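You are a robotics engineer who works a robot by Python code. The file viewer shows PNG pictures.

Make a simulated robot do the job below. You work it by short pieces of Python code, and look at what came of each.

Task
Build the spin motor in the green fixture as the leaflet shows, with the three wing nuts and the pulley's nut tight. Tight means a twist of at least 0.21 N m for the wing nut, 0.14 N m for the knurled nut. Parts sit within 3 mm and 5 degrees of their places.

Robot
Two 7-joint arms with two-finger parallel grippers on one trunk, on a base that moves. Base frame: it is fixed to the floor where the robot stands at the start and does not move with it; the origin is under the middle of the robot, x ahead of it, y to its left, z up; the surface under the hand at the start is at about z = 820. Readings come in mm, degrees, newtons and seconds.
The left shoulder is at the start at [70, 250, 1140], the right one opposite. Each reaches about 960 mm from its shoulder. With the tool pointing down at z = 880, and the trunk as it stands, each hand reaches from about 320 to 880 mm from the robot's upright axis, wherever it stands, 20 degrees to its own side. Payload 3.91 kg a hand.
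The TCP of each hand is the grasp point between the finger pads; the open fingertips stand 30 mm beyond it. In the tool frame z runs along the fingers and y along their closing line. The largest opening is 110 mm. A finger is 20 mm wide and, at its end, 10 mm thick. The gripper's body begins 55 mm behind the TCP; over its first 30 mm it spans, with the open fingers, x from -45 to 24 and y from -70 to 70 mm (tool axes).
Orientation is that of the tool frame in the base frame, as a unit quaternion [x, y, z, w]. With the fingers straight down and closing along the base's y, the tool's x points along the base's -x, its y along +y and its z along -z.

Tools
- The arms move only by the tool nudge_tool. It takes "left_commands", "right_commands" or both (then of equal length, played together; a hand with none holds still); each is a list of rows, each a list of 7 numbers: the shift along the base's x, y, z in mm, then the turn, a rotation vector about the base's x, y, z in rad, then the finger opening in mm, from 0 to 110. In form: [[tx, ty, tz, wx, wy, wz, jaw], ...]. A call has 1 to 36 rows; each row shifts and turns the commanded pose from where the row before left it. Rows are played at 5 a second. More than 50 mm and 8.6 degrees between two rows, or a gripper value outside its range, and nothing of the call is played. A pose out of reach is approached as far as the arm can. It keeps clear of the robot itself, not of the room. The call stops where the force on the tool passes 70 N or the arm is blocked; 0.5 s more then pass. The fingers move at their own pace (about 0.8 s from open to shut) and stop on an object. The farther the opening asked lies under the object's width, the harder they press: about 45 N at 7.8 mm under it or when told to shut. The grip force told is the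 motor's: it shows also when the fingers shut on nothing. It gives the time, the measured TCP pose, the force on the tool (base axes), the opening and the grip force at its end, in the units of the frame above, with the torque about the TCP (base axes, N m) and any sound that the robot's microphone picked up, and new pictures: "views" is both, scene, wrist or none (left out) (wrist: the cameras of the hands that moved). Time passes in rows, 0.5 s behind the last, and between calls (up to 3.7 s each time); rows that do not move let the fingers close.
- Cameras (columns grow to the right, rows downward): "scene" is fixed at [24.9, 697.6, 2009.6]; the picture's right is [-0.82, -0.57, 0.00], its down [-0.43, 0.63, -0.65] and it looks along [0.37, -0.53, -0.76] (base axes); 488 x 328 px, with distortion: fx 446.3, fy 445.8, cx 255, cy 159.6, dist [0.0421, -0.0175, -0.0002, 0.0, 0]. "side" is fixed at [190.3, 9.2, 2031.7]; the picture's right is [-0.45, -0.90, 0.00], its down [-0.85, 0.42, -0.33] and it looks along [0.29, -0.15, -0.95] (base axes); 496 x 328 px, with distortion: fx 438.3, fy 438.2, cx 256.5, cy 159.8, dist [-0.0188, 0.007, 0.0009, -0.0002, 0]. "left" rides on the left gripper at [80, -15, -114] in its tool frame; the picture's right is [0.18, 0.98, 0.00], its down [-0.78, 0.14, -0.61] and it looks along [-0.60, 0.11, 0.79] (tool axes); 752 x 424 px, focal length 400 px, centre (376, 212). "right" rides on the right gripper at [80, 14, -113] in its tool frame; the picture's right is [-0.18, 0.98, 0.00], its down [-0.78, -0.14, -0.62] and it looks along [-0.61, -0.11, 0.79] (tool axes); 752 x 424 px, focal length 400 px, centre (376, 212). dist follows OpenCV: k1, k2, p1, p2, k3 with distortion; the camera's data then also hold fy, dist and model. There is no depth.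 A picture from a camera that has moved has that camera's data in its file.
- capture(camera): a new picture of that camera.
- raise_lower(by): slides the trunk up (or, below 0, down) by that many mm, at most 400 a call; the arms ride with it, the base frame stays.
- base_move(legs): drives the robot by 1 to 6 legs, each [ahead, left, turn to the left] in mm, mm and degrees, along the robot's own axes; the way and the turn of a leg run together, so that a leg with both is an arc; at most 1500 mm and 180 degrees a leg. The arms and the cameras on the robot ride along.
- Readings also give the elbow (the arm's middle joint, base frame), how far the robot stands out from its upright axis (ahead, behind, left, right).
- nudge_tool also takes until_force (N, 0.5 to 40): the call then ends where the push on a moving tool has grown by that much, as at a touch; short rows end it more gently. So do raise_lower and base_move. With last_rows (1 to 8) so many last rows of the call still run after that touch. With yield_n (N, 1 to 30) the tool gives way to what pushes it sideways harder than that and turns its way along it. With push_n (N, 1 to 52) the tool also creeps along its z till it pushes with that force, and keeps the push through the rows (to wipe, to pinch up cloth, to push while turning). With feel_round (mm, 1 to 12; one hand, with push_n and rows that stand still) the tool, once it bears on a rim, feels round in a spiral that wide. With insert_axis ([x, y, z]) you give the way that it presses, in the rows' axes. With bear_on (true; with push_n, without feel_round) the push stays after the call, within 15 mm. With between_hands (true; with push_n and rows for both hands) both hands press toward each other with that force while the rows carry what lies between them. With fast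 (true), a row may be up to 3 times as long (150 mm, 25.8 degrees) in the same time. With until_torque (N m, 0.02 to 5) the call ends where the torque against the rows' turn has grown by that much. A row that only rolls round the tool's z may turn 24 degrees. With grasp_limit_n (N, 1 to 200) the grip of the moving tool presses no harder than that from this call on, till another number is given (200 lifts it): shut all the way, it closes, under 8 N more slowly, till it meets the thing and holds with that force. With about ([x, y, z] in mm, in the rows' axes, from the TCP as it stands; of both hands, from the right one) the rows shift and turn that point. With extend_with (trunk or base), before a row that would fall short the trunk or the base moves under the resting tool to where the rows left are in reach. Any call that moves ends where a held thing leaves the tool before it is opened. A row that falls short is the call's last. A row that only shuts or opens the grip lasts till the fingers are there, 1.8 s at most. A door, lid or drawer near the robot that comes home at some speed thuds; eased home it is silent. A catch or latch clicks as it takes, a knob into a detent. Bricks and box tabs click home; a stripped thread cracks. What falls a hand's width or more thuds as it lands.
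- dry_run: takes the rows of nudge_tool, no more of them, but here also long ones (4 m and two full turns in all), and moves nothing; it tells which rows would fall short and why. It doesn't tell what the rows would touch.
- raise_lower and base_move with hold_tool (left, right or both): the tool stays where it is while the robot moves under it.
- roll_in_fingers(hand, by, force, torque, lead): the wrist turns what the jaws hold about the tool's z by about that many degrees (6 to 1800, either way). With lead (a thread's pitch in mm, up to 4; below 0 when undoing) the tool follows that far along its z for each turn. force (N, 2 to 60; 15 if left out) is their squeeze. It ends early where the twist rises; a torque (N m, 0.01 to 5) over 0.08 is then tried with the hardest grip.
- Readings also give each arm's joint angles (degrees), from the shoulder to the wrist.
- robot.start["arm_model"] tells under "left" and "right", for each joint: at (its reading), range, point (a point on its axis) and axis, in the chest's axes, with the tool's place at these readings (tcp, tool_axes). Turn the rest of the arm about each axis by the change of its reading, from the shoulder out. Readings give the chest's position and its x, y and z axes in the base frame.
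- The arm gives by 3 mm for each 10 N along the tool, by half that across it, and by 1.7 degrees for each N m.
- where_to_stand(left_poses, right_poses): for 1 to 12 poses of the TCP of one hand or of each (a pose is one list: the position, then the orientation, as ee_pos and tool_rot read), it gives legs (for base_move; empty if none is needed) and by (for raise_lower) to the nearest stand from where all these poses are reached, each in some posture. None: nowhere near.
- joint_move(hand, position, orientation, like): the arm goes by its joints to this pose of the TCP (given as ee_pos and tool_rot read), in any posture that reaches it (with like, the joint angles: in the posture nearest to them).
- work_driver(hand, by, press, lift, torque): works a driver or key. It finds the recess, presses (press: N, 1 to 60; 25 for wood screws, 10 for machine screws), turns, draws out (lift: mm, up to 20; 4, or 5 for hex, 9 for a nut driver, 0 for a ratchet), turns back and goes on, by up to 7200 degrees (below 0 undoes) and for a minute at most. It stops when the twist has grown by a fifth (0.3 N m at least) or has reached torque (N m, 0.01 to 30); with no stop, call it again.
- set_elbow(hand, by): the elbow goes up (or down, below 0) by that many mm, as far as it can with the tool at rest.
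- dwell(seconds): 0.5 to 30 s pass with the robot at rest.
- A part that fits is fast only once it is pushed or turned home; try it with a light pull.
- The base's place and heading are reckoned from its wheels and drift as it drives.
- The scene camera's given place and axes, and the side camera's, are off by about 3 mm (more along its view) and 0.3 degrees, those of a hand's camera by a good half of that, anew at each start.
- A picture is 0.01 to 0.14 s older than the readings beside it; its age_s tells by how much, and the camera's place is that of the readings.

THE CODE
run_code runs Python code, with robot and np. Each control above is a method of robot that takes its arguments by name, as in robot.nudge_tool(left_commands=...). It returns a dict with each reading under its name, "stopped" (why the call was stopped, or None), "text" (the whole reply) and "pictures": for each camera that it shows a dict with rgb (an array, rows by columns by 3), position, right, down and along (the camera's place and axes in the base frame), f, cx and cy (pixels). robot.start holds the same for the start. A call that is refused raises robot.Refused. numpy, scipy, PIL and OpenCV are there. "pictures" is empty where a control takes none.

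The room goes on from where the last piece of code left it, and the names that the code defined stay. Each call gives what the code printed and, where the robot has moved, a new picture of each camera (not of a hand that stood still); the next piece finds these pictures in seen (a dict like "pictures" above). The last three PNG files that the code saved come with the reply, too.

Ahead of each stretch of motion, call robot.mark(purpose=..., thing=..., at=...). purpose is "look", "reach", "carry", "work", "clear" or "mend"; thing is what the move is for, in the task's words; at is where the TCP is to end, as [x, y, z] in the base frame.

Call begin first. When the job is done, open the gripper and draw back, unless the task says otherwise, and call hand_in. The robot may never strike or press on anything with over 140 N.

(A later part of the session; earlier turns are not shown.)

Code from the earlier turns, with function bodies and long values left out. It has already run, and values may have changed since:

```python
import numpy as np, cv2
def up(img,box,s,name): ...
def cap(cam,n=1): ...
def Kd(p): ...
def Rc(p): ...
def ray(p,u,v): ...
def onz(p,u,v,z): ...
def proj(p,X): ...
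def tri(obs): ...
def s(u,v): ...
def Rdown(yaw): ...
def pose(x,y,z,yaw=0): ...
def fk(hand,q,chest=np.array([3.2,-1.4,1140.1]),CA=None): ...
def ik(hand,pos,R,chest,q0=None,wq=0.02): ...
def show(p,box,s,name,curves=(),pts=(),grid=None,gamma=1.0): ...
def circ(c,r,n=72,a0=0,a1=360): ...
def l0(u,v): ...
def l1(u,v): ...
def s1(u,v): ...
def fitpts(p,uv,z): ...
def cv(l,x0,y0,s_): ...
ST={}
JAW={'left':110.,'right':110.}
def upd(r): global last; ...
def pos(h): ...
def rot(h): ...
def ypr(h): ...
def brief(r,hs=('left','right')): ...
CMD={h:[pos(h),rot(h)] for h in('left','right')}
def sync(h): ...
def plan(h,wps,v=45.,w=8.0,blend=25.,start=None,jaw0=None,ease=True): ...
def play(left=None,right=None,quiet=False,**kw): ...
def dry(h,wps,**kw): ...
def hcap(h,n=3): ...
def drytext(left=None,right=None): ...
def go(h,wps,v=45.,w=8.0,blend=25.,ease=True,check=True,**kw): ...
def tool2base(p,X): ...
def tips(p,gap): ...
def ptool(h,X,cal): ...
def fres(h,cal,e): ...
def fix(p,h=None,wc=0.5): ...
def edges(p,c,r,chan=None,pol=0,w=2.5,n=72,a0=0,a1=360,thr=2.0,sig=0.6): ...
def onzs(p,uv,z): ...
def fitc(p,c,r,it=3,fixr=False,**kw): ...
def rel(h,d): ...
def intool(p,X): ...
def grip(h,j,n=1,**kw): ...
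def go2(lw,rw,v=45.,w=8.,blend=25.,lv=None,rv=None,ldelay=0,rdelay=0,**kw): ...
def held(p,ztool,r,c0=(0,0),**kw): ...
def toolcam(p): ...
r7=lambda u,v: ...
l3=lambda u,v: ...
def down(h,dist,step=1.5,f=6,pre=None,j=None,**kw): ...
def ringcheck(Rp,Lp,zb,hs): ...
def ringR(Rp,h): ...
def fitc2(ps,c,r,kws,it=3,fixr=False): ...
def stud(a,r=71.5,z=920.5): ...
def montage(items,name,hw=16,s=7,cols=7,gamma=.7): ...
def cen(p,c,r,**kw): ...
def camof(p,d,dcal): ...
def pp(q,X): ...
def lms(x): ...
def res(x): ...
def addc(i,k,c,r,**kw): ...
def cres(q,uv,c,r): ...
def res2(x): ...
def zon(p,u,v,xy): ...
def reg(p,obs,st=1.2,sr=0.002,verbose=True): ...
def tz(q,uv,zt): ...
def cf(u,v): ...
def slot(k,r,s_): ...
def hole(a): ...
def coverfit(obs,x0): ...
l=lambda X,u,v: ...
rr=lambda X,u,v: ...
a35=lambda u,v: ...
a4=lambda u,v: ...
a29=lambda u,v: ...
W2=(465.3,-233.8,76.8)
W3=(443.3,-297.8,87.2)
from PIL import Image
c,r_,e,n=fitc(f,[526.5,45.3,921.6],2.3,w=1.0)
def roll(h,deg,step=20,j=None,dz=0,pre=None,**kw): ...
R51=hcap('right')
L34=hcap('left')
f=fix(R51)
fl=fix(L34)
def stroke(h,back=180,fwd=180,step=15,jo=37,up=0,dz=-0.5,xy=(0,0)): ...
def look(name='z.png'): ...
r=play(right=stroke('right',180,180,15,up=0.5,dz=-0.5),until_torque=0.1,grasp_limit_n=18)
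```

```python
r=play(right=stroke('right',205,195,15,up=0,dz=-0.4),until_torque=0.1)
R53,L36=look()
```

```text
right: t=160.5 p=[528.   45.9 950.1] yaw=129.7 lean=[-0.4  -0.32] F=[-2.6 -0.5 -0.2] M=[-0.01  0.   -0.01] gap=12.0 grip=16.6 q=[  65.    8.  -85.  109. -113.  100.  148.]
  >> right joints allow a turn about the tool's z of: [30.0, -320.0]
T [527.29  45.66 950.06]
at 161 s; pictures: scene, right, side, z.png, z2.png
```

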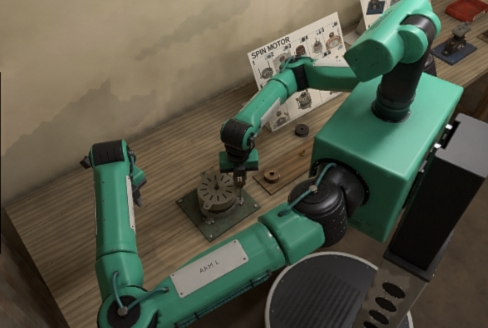

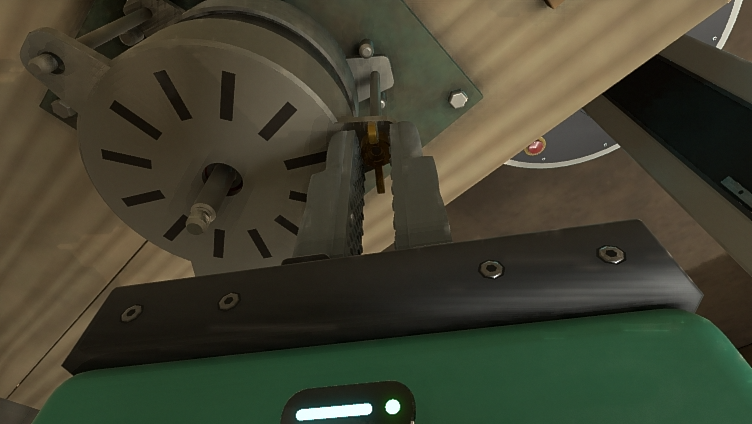

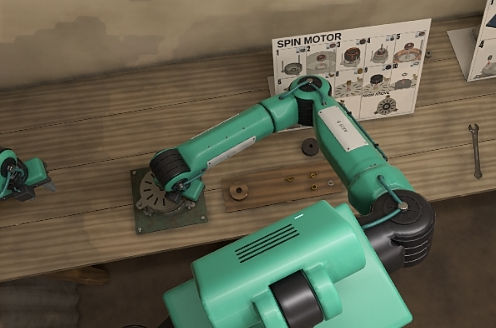

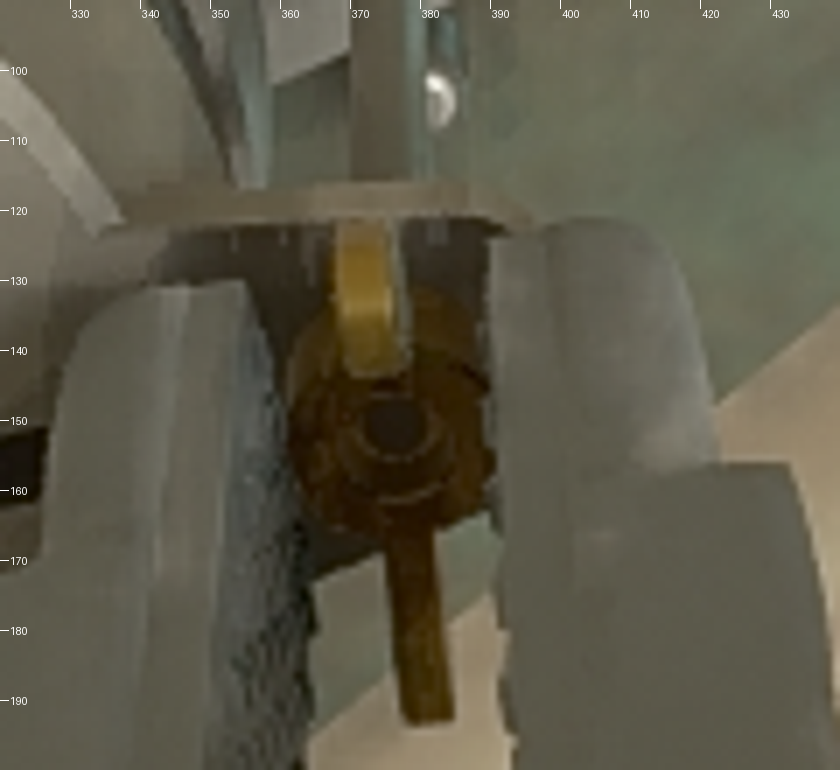

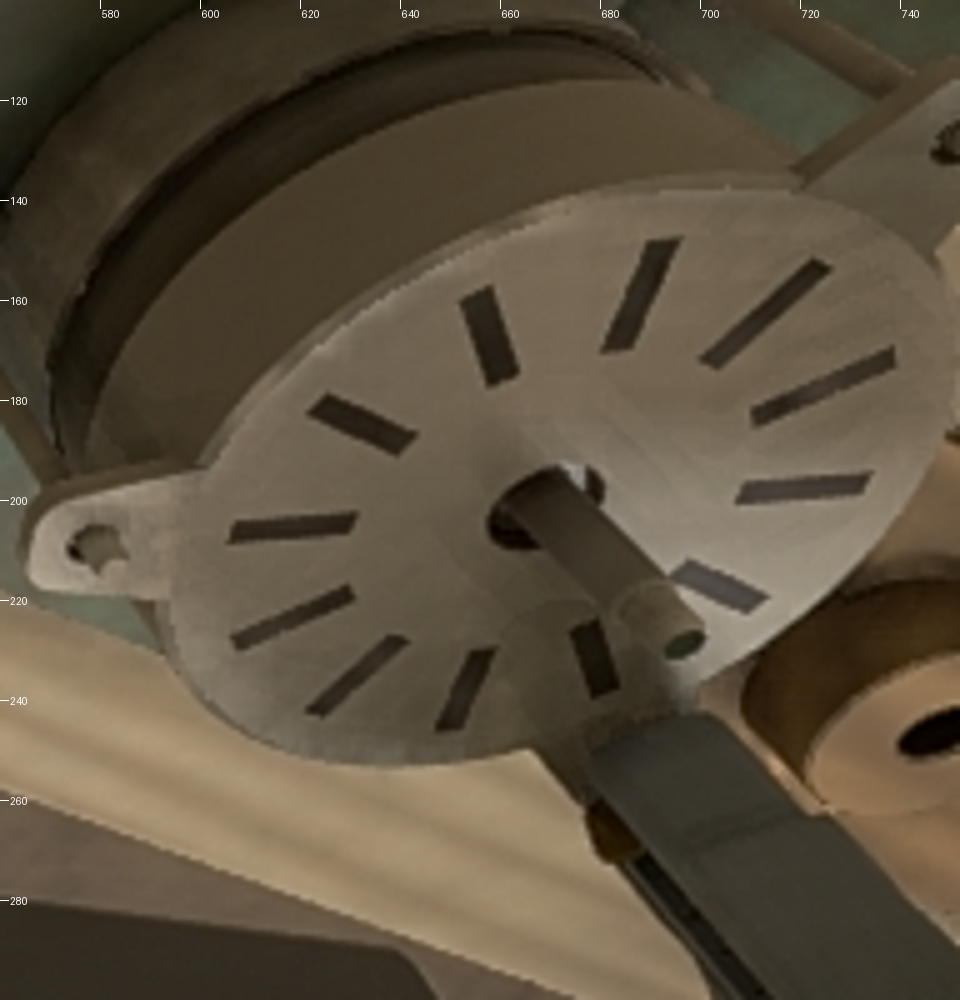

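```python
r=play(right=stroke('right',185,185,15,up=0,dz=-0.4,xy=(-0.8,-0.2)),until_torque=0.1)
R54,L37=look()
```

```text
right: t=168.0 p=[527.2  44.6 949.4] yaw=129.6 lean=[-0.1  -0.21] F=[ 2.4  1.2 -0.7] M=[ 0.05 -0.09  0.03] gap=11.9 grip=16.9 q=[  65.    8.  -85.  109. -113.   99.  148.]
  >> right joints allow a turn about the tool's z of: [30.0, -320.0]
T [526.19  43.89 949.2 ]
at 168 s; pictures: scene, side, z.png, z2.png
```

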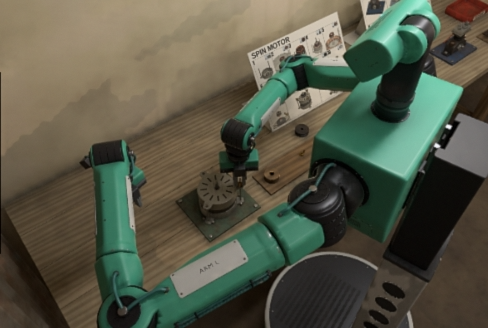

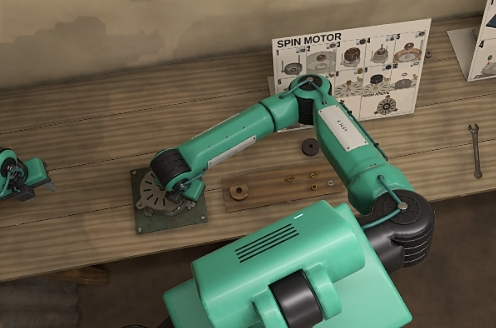

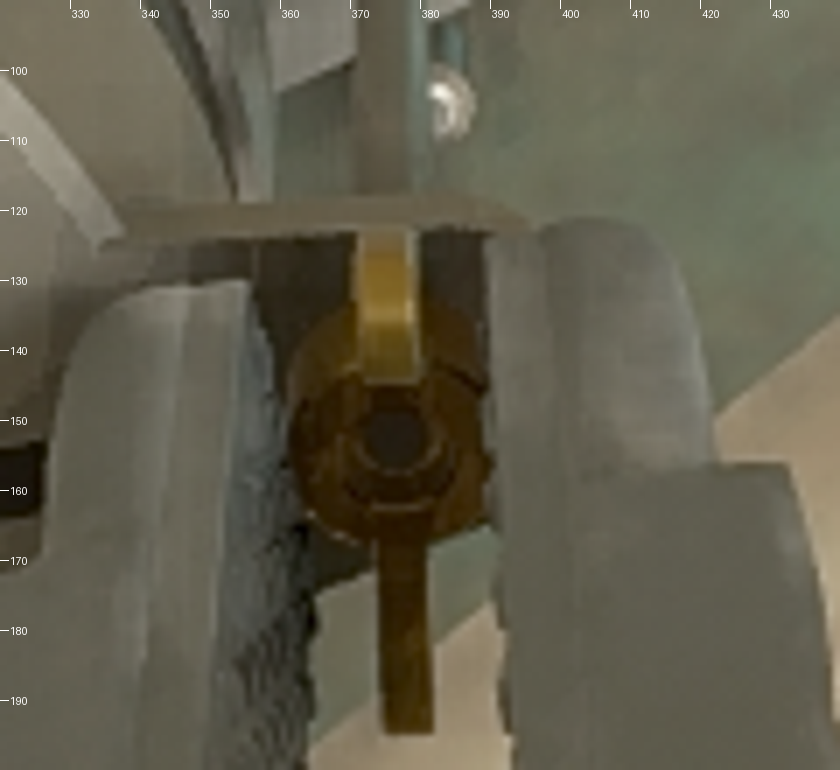

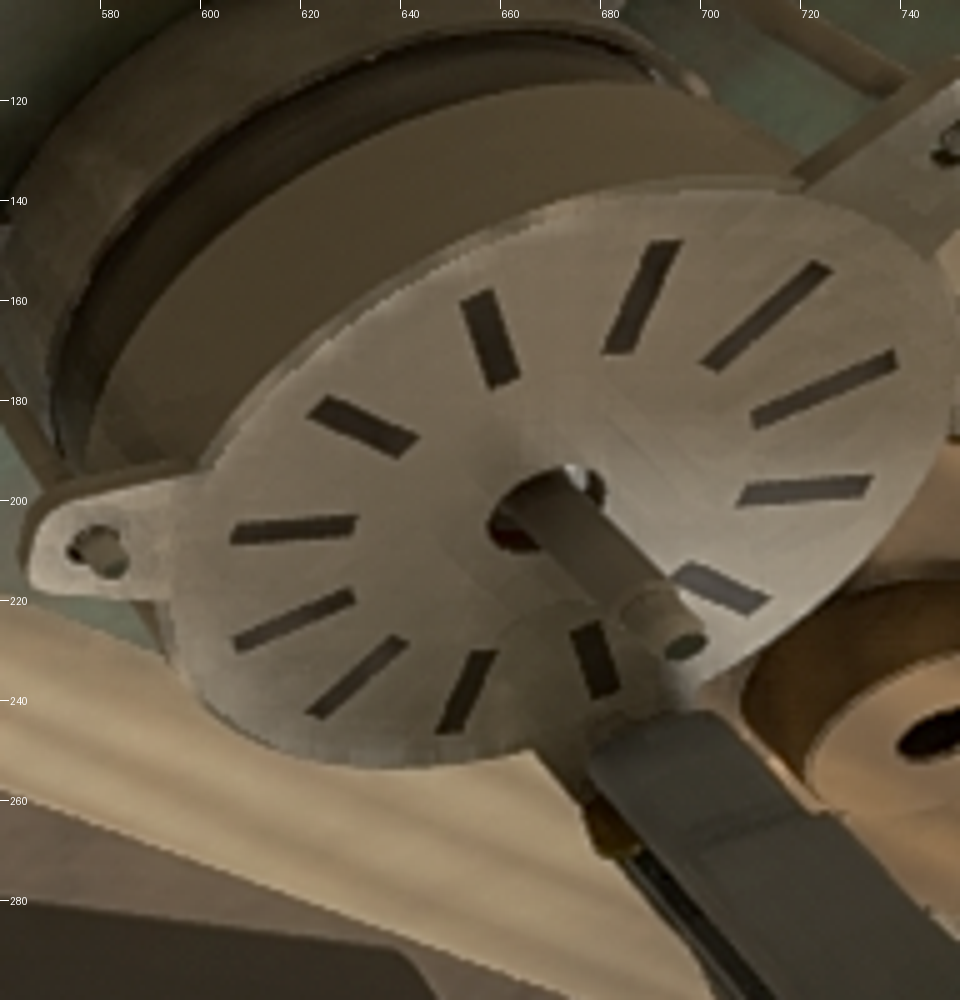

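```python
r=play(right=stroke('right',172,180,15,up=0,dz=-0.3,xy=(0.4,0.2)),until_torque=0.1)
R55,L38=look()
```

```text
right: t=174.9 p=[526.9  45.  949.7] yaw=121.9 lean=[-0.3   0.17] F=[-2.7  0.5  0.2] M=[ 0.06 -0.01  0.02] gap=12.0 grip=16.4 q=[  64.    8.  -84.  109. -114.  100.  156.]
  >> right joints allow a turn about the tool's z of: [20.0, -330.0]
T [525.86  44.43 949.72]
at 175 s; pictures: scene, right, side, z.png, z2.png
```

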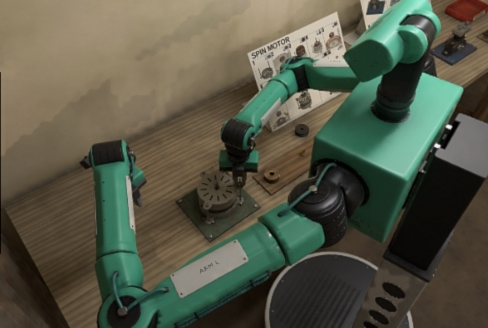

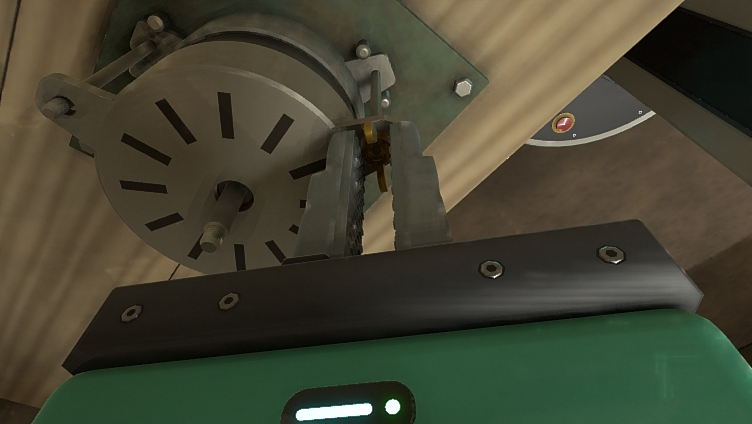

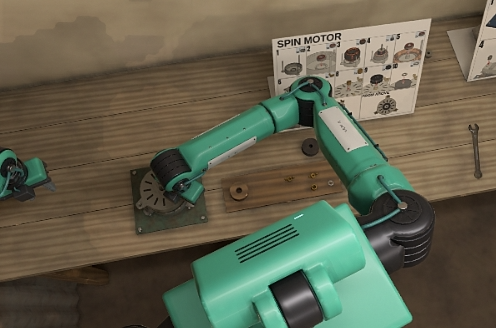

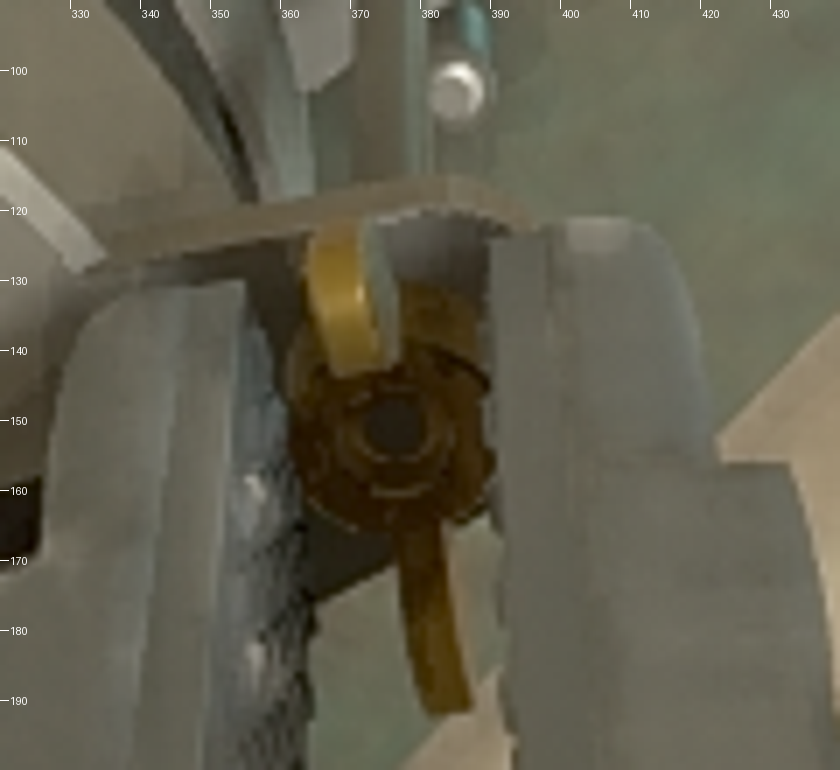

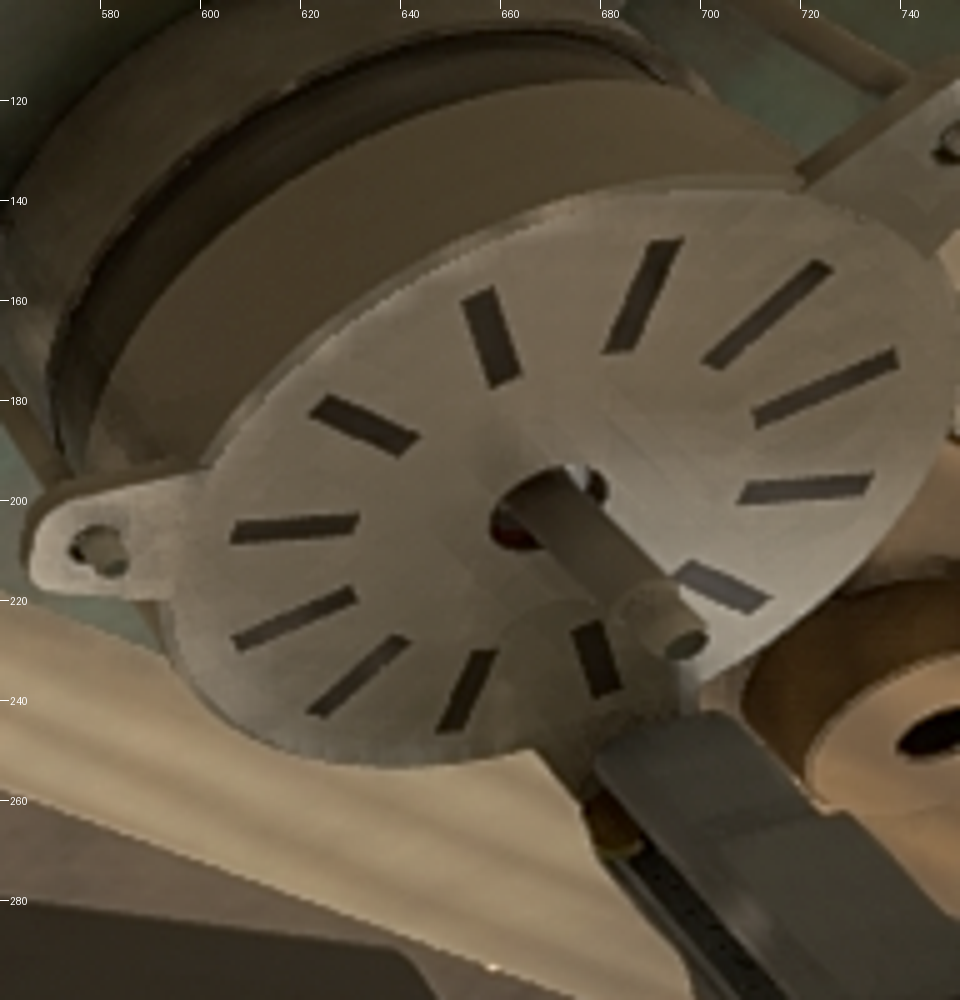

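```python
r=play(right=stroke('right',185,180,13,up=0,dz=-0.3),until_torque=0.1)
R56,L39=look()
```

```text
right: t=182.5 p=[527.2  44.9 948.9] yaw=126.7 lean=[-0.51  0.  ] F=[-2.  -0.5 -0.7] M=[0.   0.01 0.04] gap=12.0 grip=16.2 q=[  65.    8.  -85.  109. -113.   99.  151.]
  >> right joints allow a turn about the tool's z of: [30.0, -330.0]
T [526.56  44.39 948.  ]
at 182 s; pictures: scene, right, side, z.png, z2.png
```

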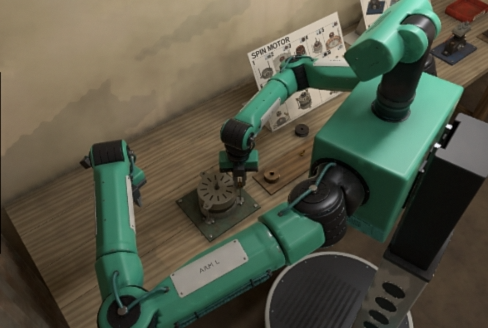

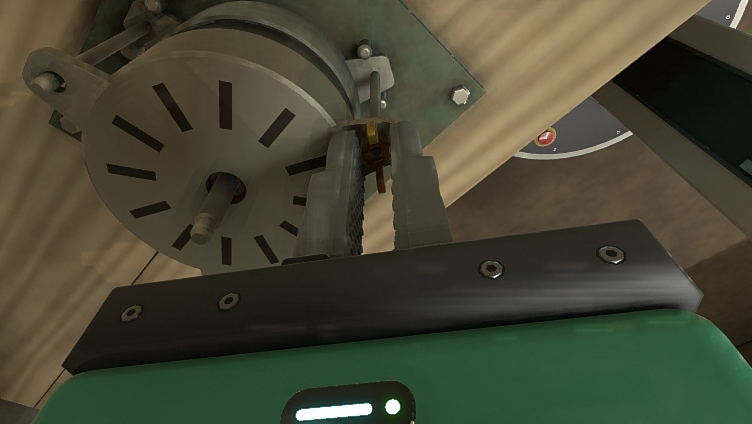

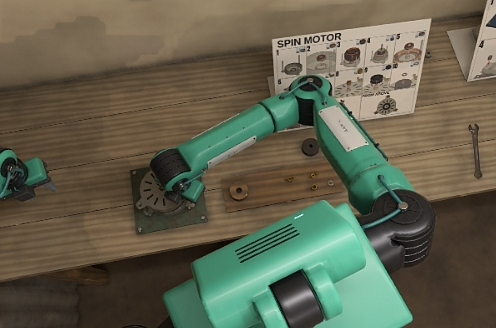

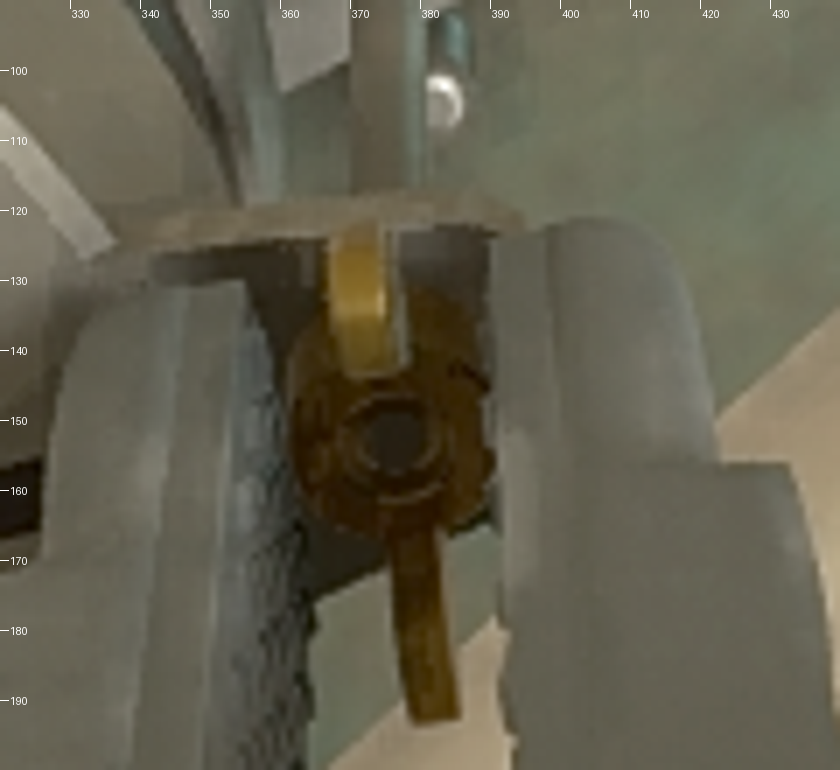

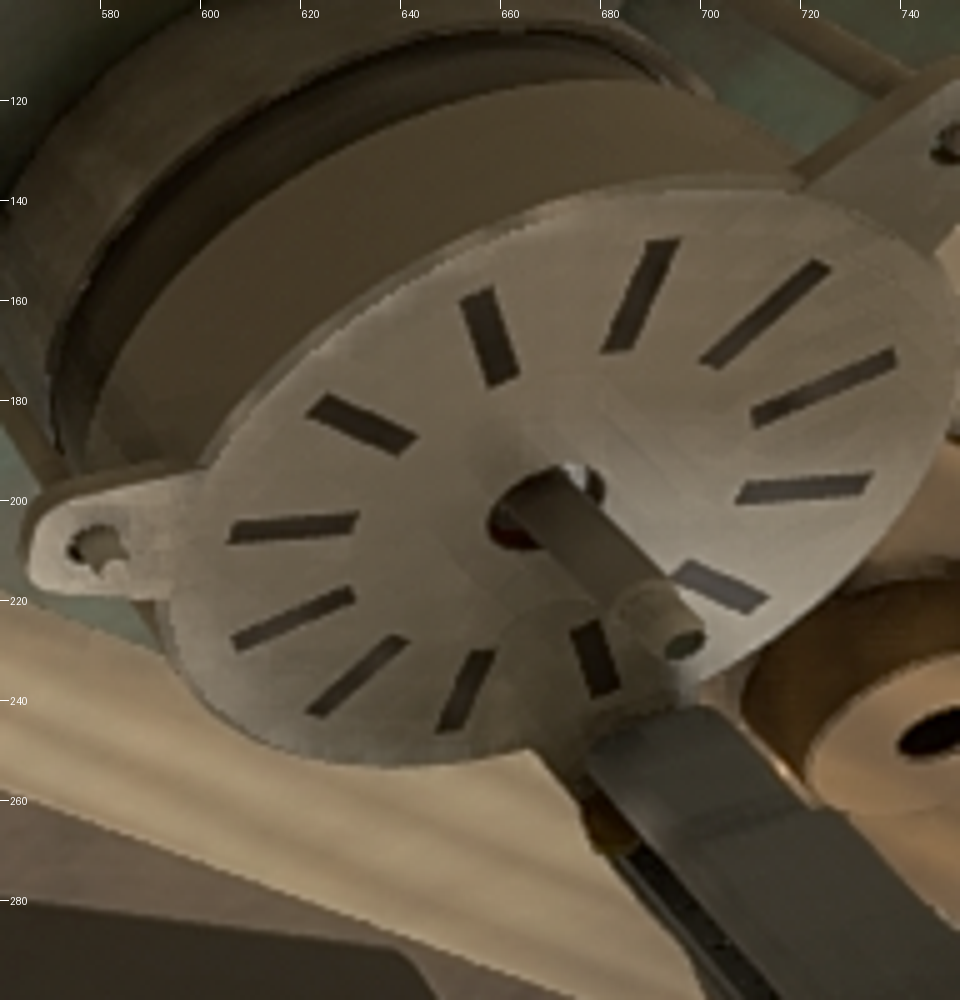

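```python
r=play(right=stroke('right',183,180,12,up=0,dz=0),until_torque=0.1)
R57,L40=look()
```

```text
right: t=189.9 p=[527.1  44.8 948.9] yaw=130.0 lean=[-0.3  -0.11] F=[-0.2 -0.6 -0.1] M=[ 0.   -0.02  0.03] gap=11.9 grip=16.1 q=[  66.    8.  -86.  109. -113.   98.  148.]
  >> right joints allow a turn about the tool's z of: [30.0, -320.0]
T [527.16  44.33 949.07]
at 190 s; pictures: scene, right, side, z.png, z2.png
```

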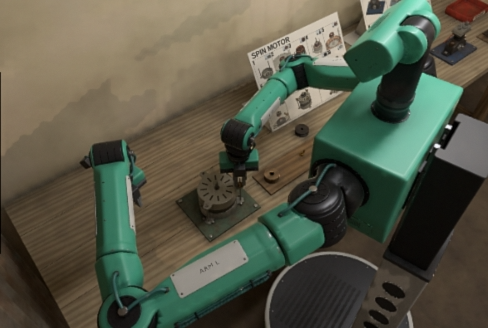

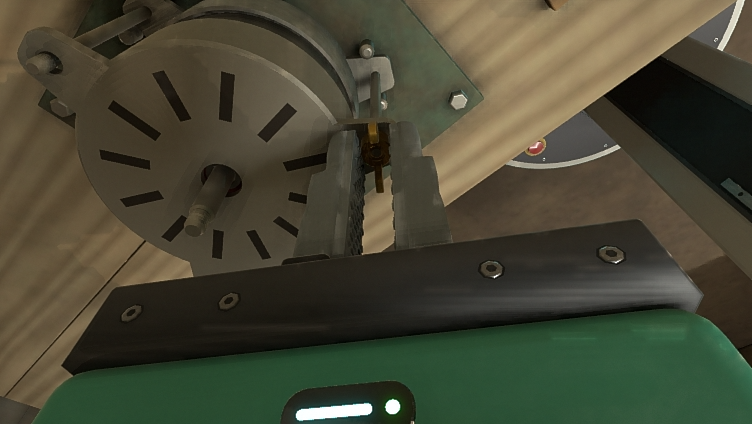

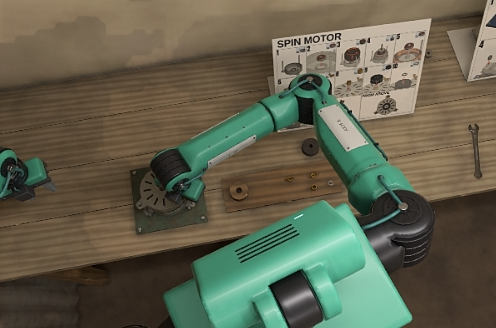

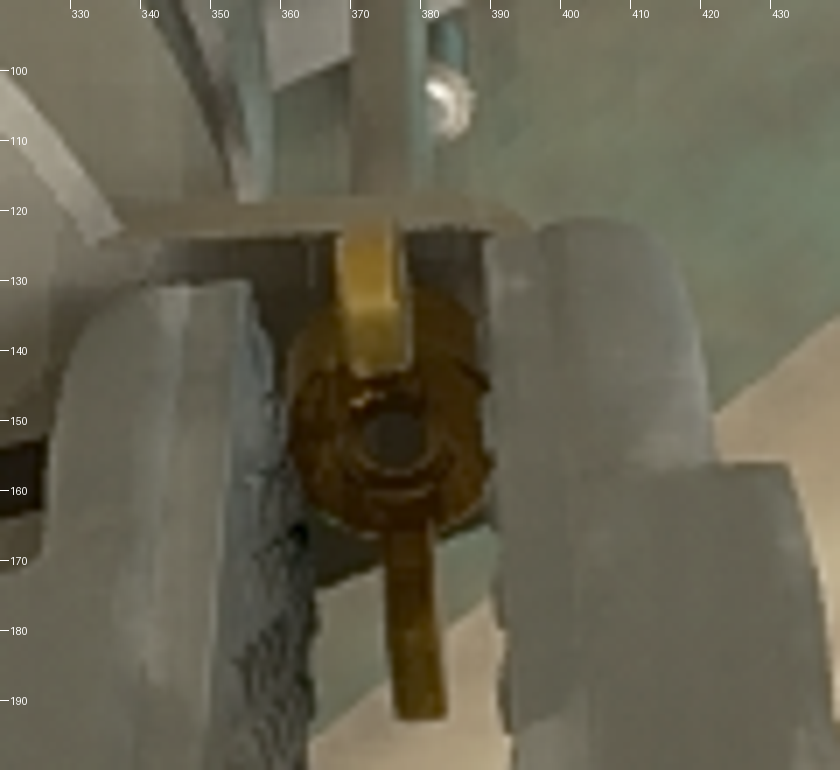

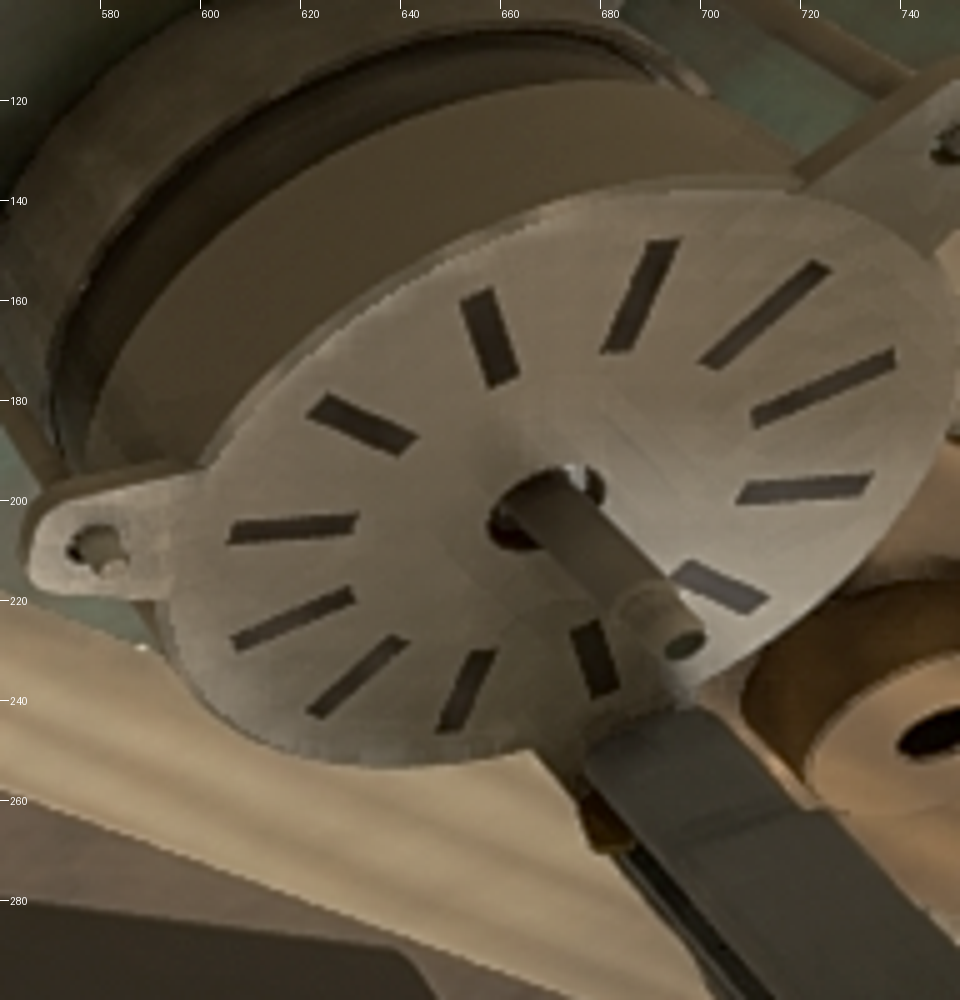

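```python
r=play(right=stroke('right',180,180,12,up=0,dz=-0.3),until_torque=0.1)
R58,L41=look()
```

```text
right: t=197.4 p=[527.  45. 949.] yaw=129.9 lean=[-0.25 -0.26] F=[-0.2  0.2  0.1] M=[ 0.06 -0.02  0.12] gap=11.5 grip=15.4 q=[  66.    8.  -86.  109. -113.   98.  148.]
  >> right joints allow a turn about the tool's z of: [30.0, -320.0]
T [526.51  45.   948.65]
at 197 s; pictures: scene, side, z.png, z2.png
```

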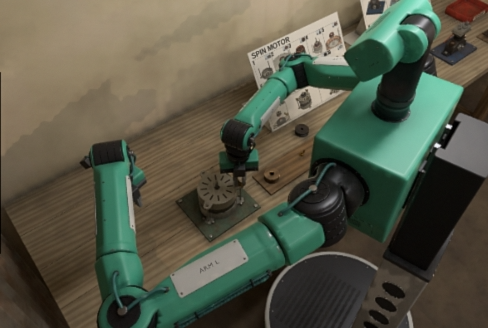

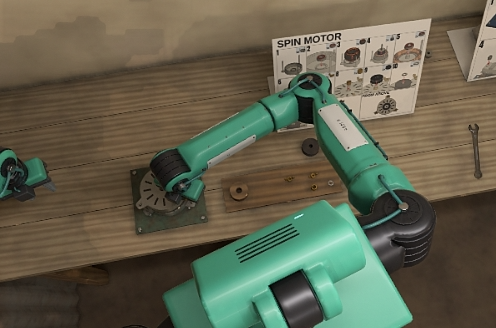

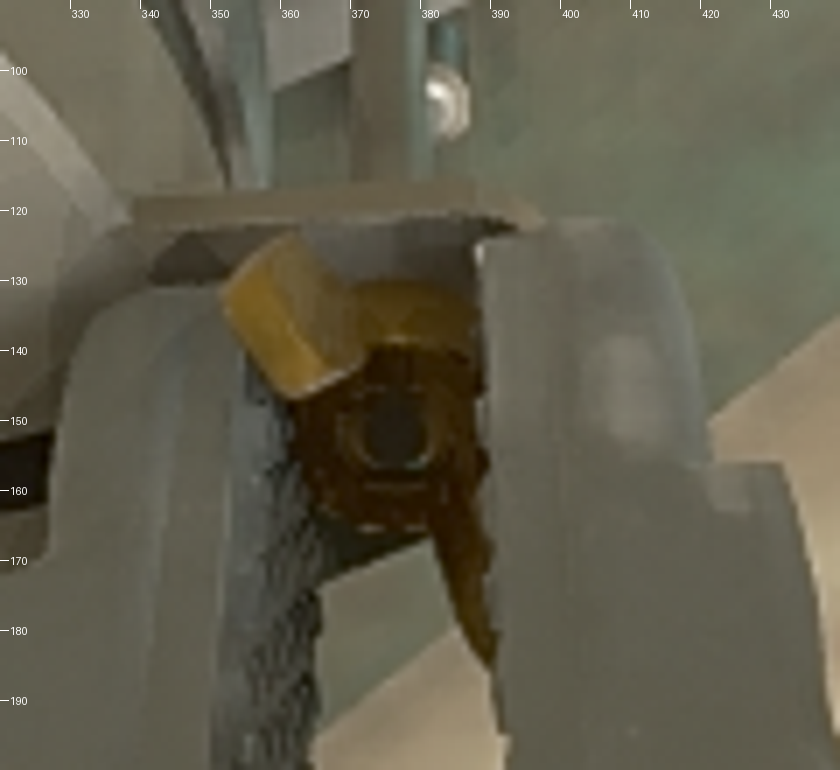

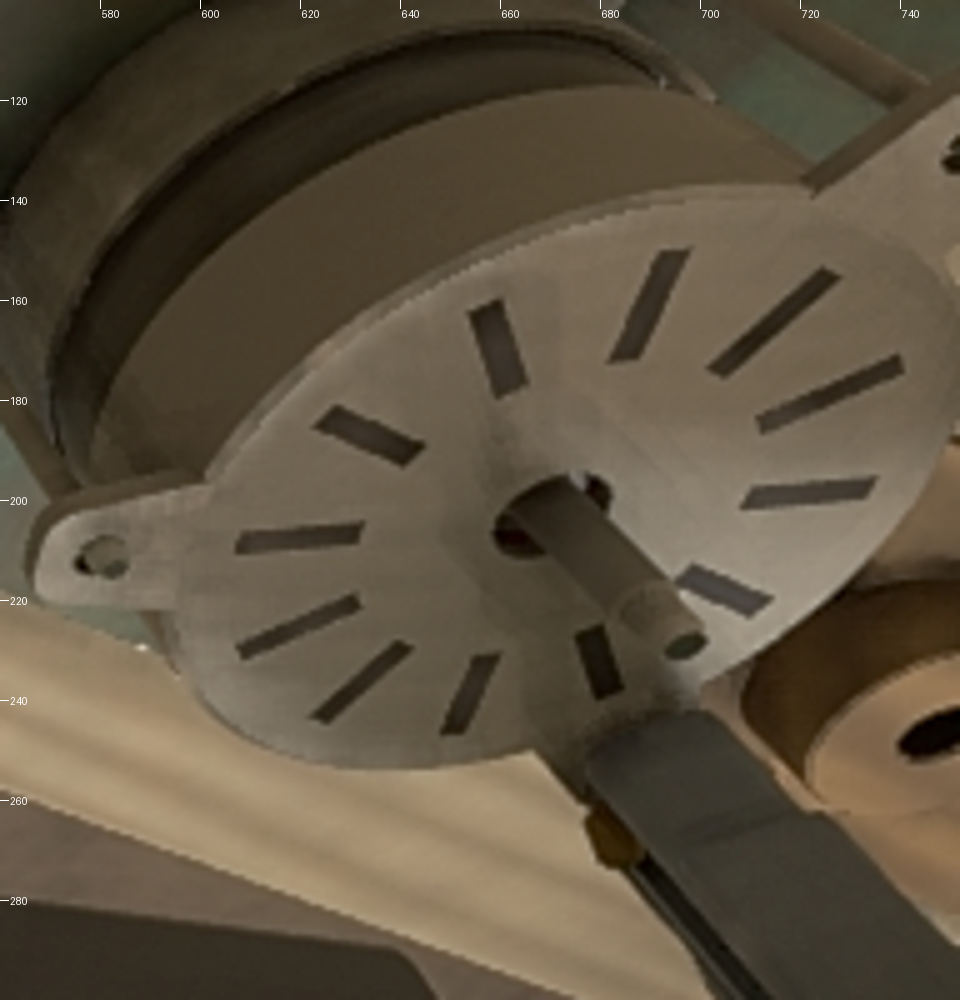

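```python
robot.mark(purpose='work',thing='ease the first wing nut to a light touch so the cover lies flat',at=[526.8,44.8,949])
r=play(right=[[0,0,0,0,0,0,0]]+roll('right',-120,20,j=0),grasp_limit_n=30)
R59,L42=look()
def diffshow(a,b,box,s,name):
    x0,y0,x1,y1=box
    A=a['rgb'][y0:y1,x0:x1].astype(float).mean(2);B=b['rgb'][y0:y1,x0:x1].astype(float).mean(2)
    im=np.dstack([A,B,B]); im=np.clip(im*1.4,0,255).astype(np.uint8)
    Image.fromarray(im).resize(((x1-x0)*s,(y1-y0)*s),Image.BICUBIC).save(name)
diffshow(L39,L42,(560,100,752,300),5,'z3.png')
```

```text
right: t=199.2 p=[527.1  45.6 948.4] yaw=-110.0 lean=[ 0.39 -0.15] F=[ 0.2 -1.3  1.7] M=[ 0.07 -0.06  0.04] gap=11.2 grip=28.7 q=[  77.    8.  -97.  109. -105.   86.   33.]
  >> right joints allow a turn about the tool's z of: [150.0, -200.0]
T [526.53  44.66 948.5 ]
at 199 s; pictures: scene, right, side, z.png, z2.png, z3.png
```

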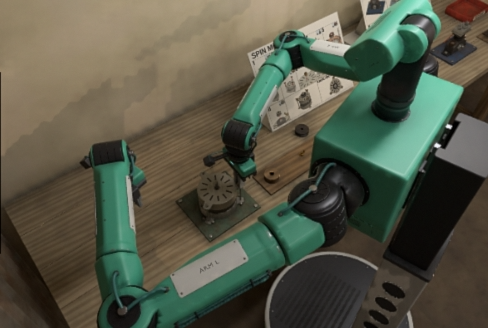

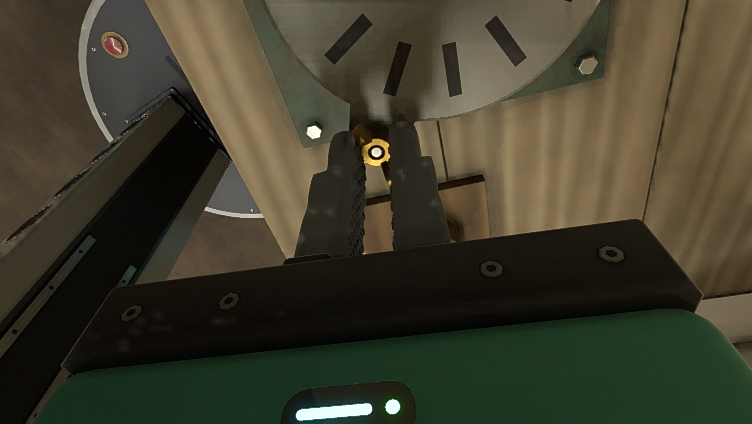

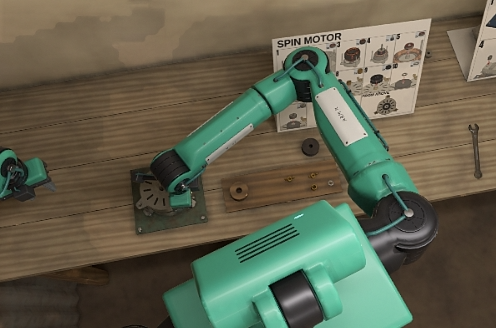

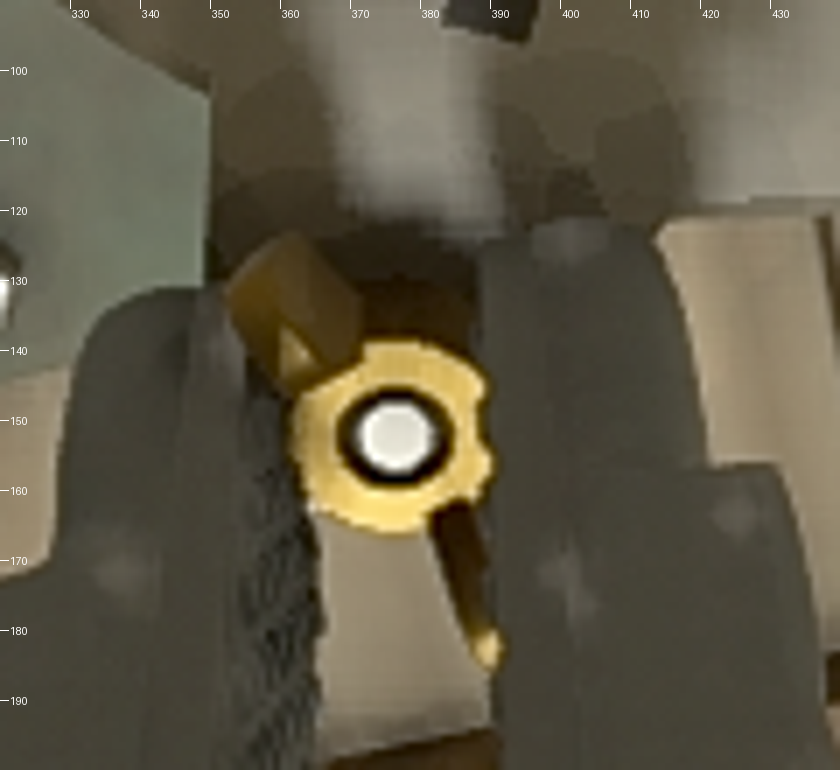

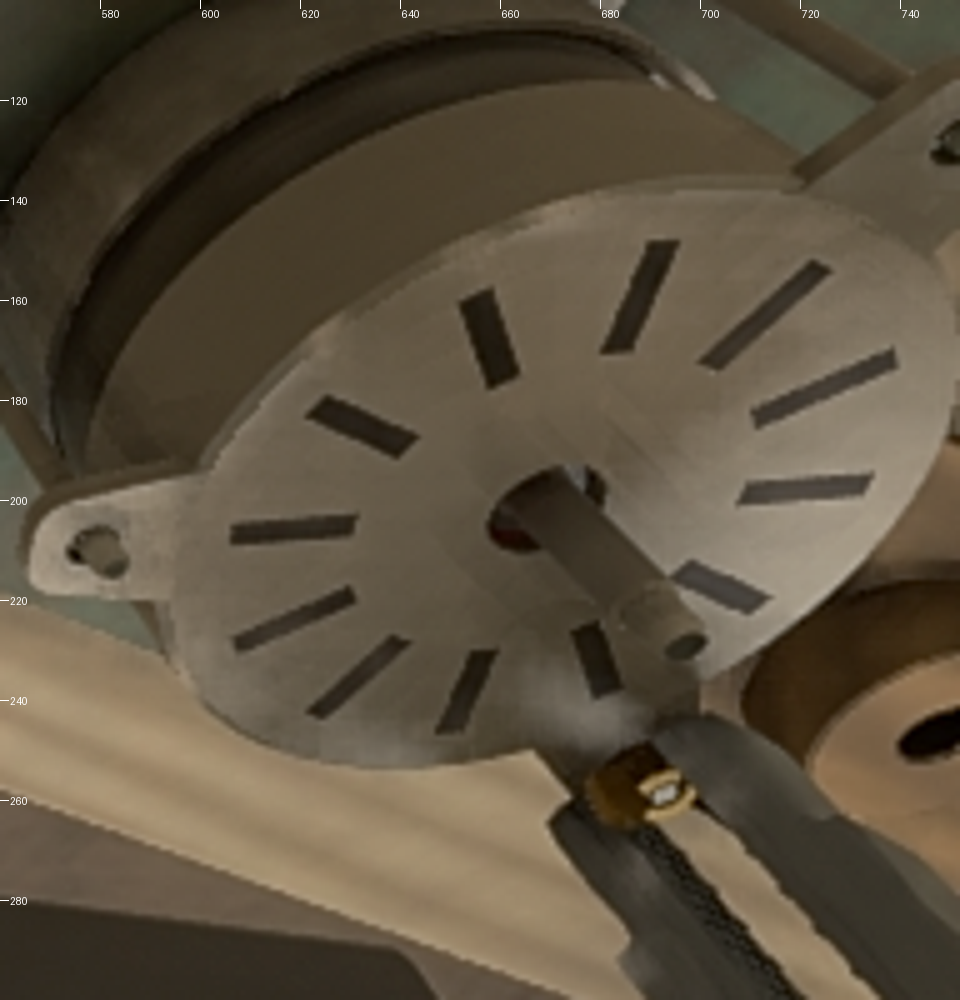

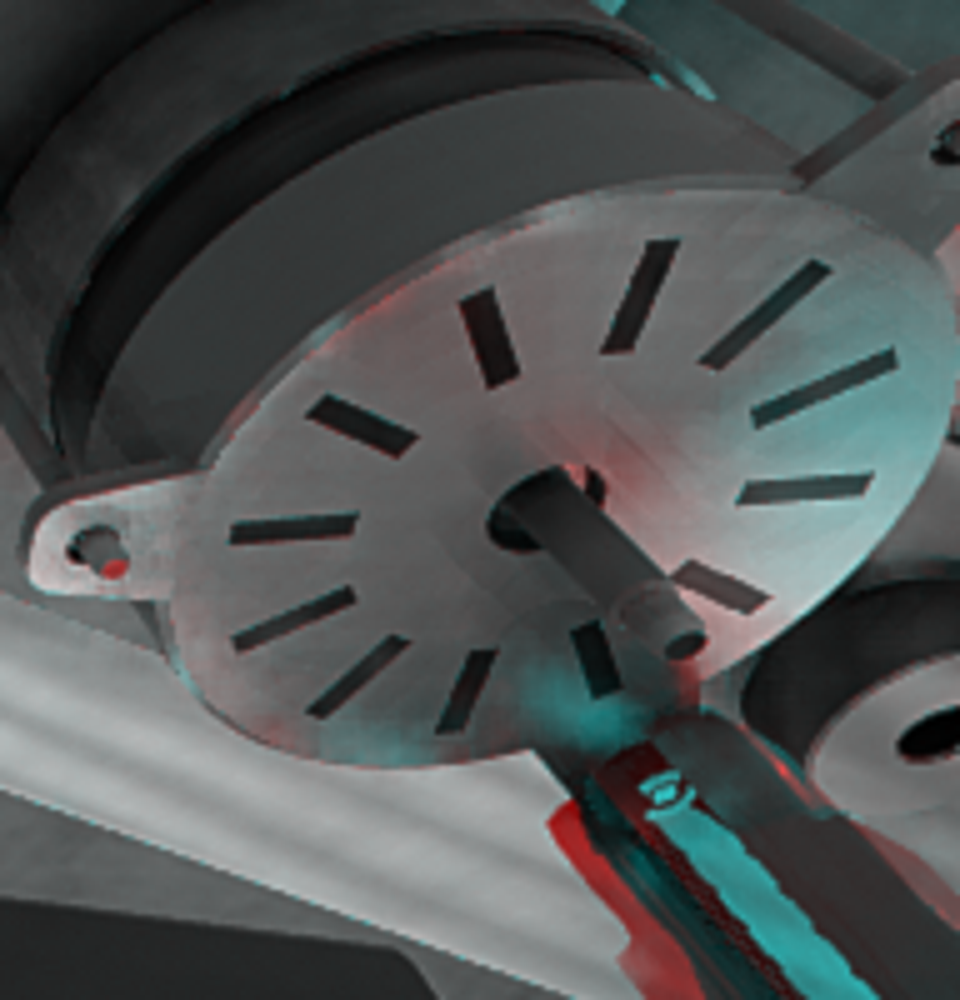

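```python
q=toolcam(R59)
print(tz(q,[(358.5,131),(389.5,183)],19))
p0=CMD['right'][0].copy()
robot.mark(purpose='clear',thing='first wing nut',at=[p0[0],p0[1],985])
W2=np.array(W2,float); W3=np.array(W3,float); print(W2,W3)
wp=[(p0+[0,0,8],None,28),(p0+[-3,-10,36],None,28),([480,-150,950],Rdown(-104),28),([W2[0]+1,W2[1],905],Rdown(W2[2]-180),28),([W2[0]+1,W2[1],865],None,28)]
print(drytext(right=plan('right',wp,40)))
grip('right',28,quiet=True)
robot.mark(purpose='reach',thing='second wing nut',at=[W2[0],W2[1],864])
r=go('right',wp,v=40,blend=18)
R60=hcap('right'); f=fix(R60); print(f['T'])
show(f,(320,100,440,200),8,'z.png',grid=10,gamma=0.7,curves=[circ(f['T']+f['RT'].apply([0,0,f['T'][2]-837.7]),6.35)])
```

```text
[[ 14.38  -4.03  19.  ]
 [-10.23   3.55  19.  ]]
[ 465.3 -233.8   76.8] [ 443.3 -297.8   87.2]
every row is in reach
right: t=202.6 p=[ 466.  -235.8  864.5] yaw=-103.1 lean=[0.02 0.16] F=[-0.3 -0.4 -0.2] M=[-0.01 -0.03  0.01] gap=28.2 grip=0.1 q=[  70.   52. -109.  133. -124.   74.   11.]
  >> right joints allow a turn about the tool's z of: [170.0, -200.0]
[ 466.63 -236.18  864.52]
at 203 s; pictures: scene, right, side, z.png
```

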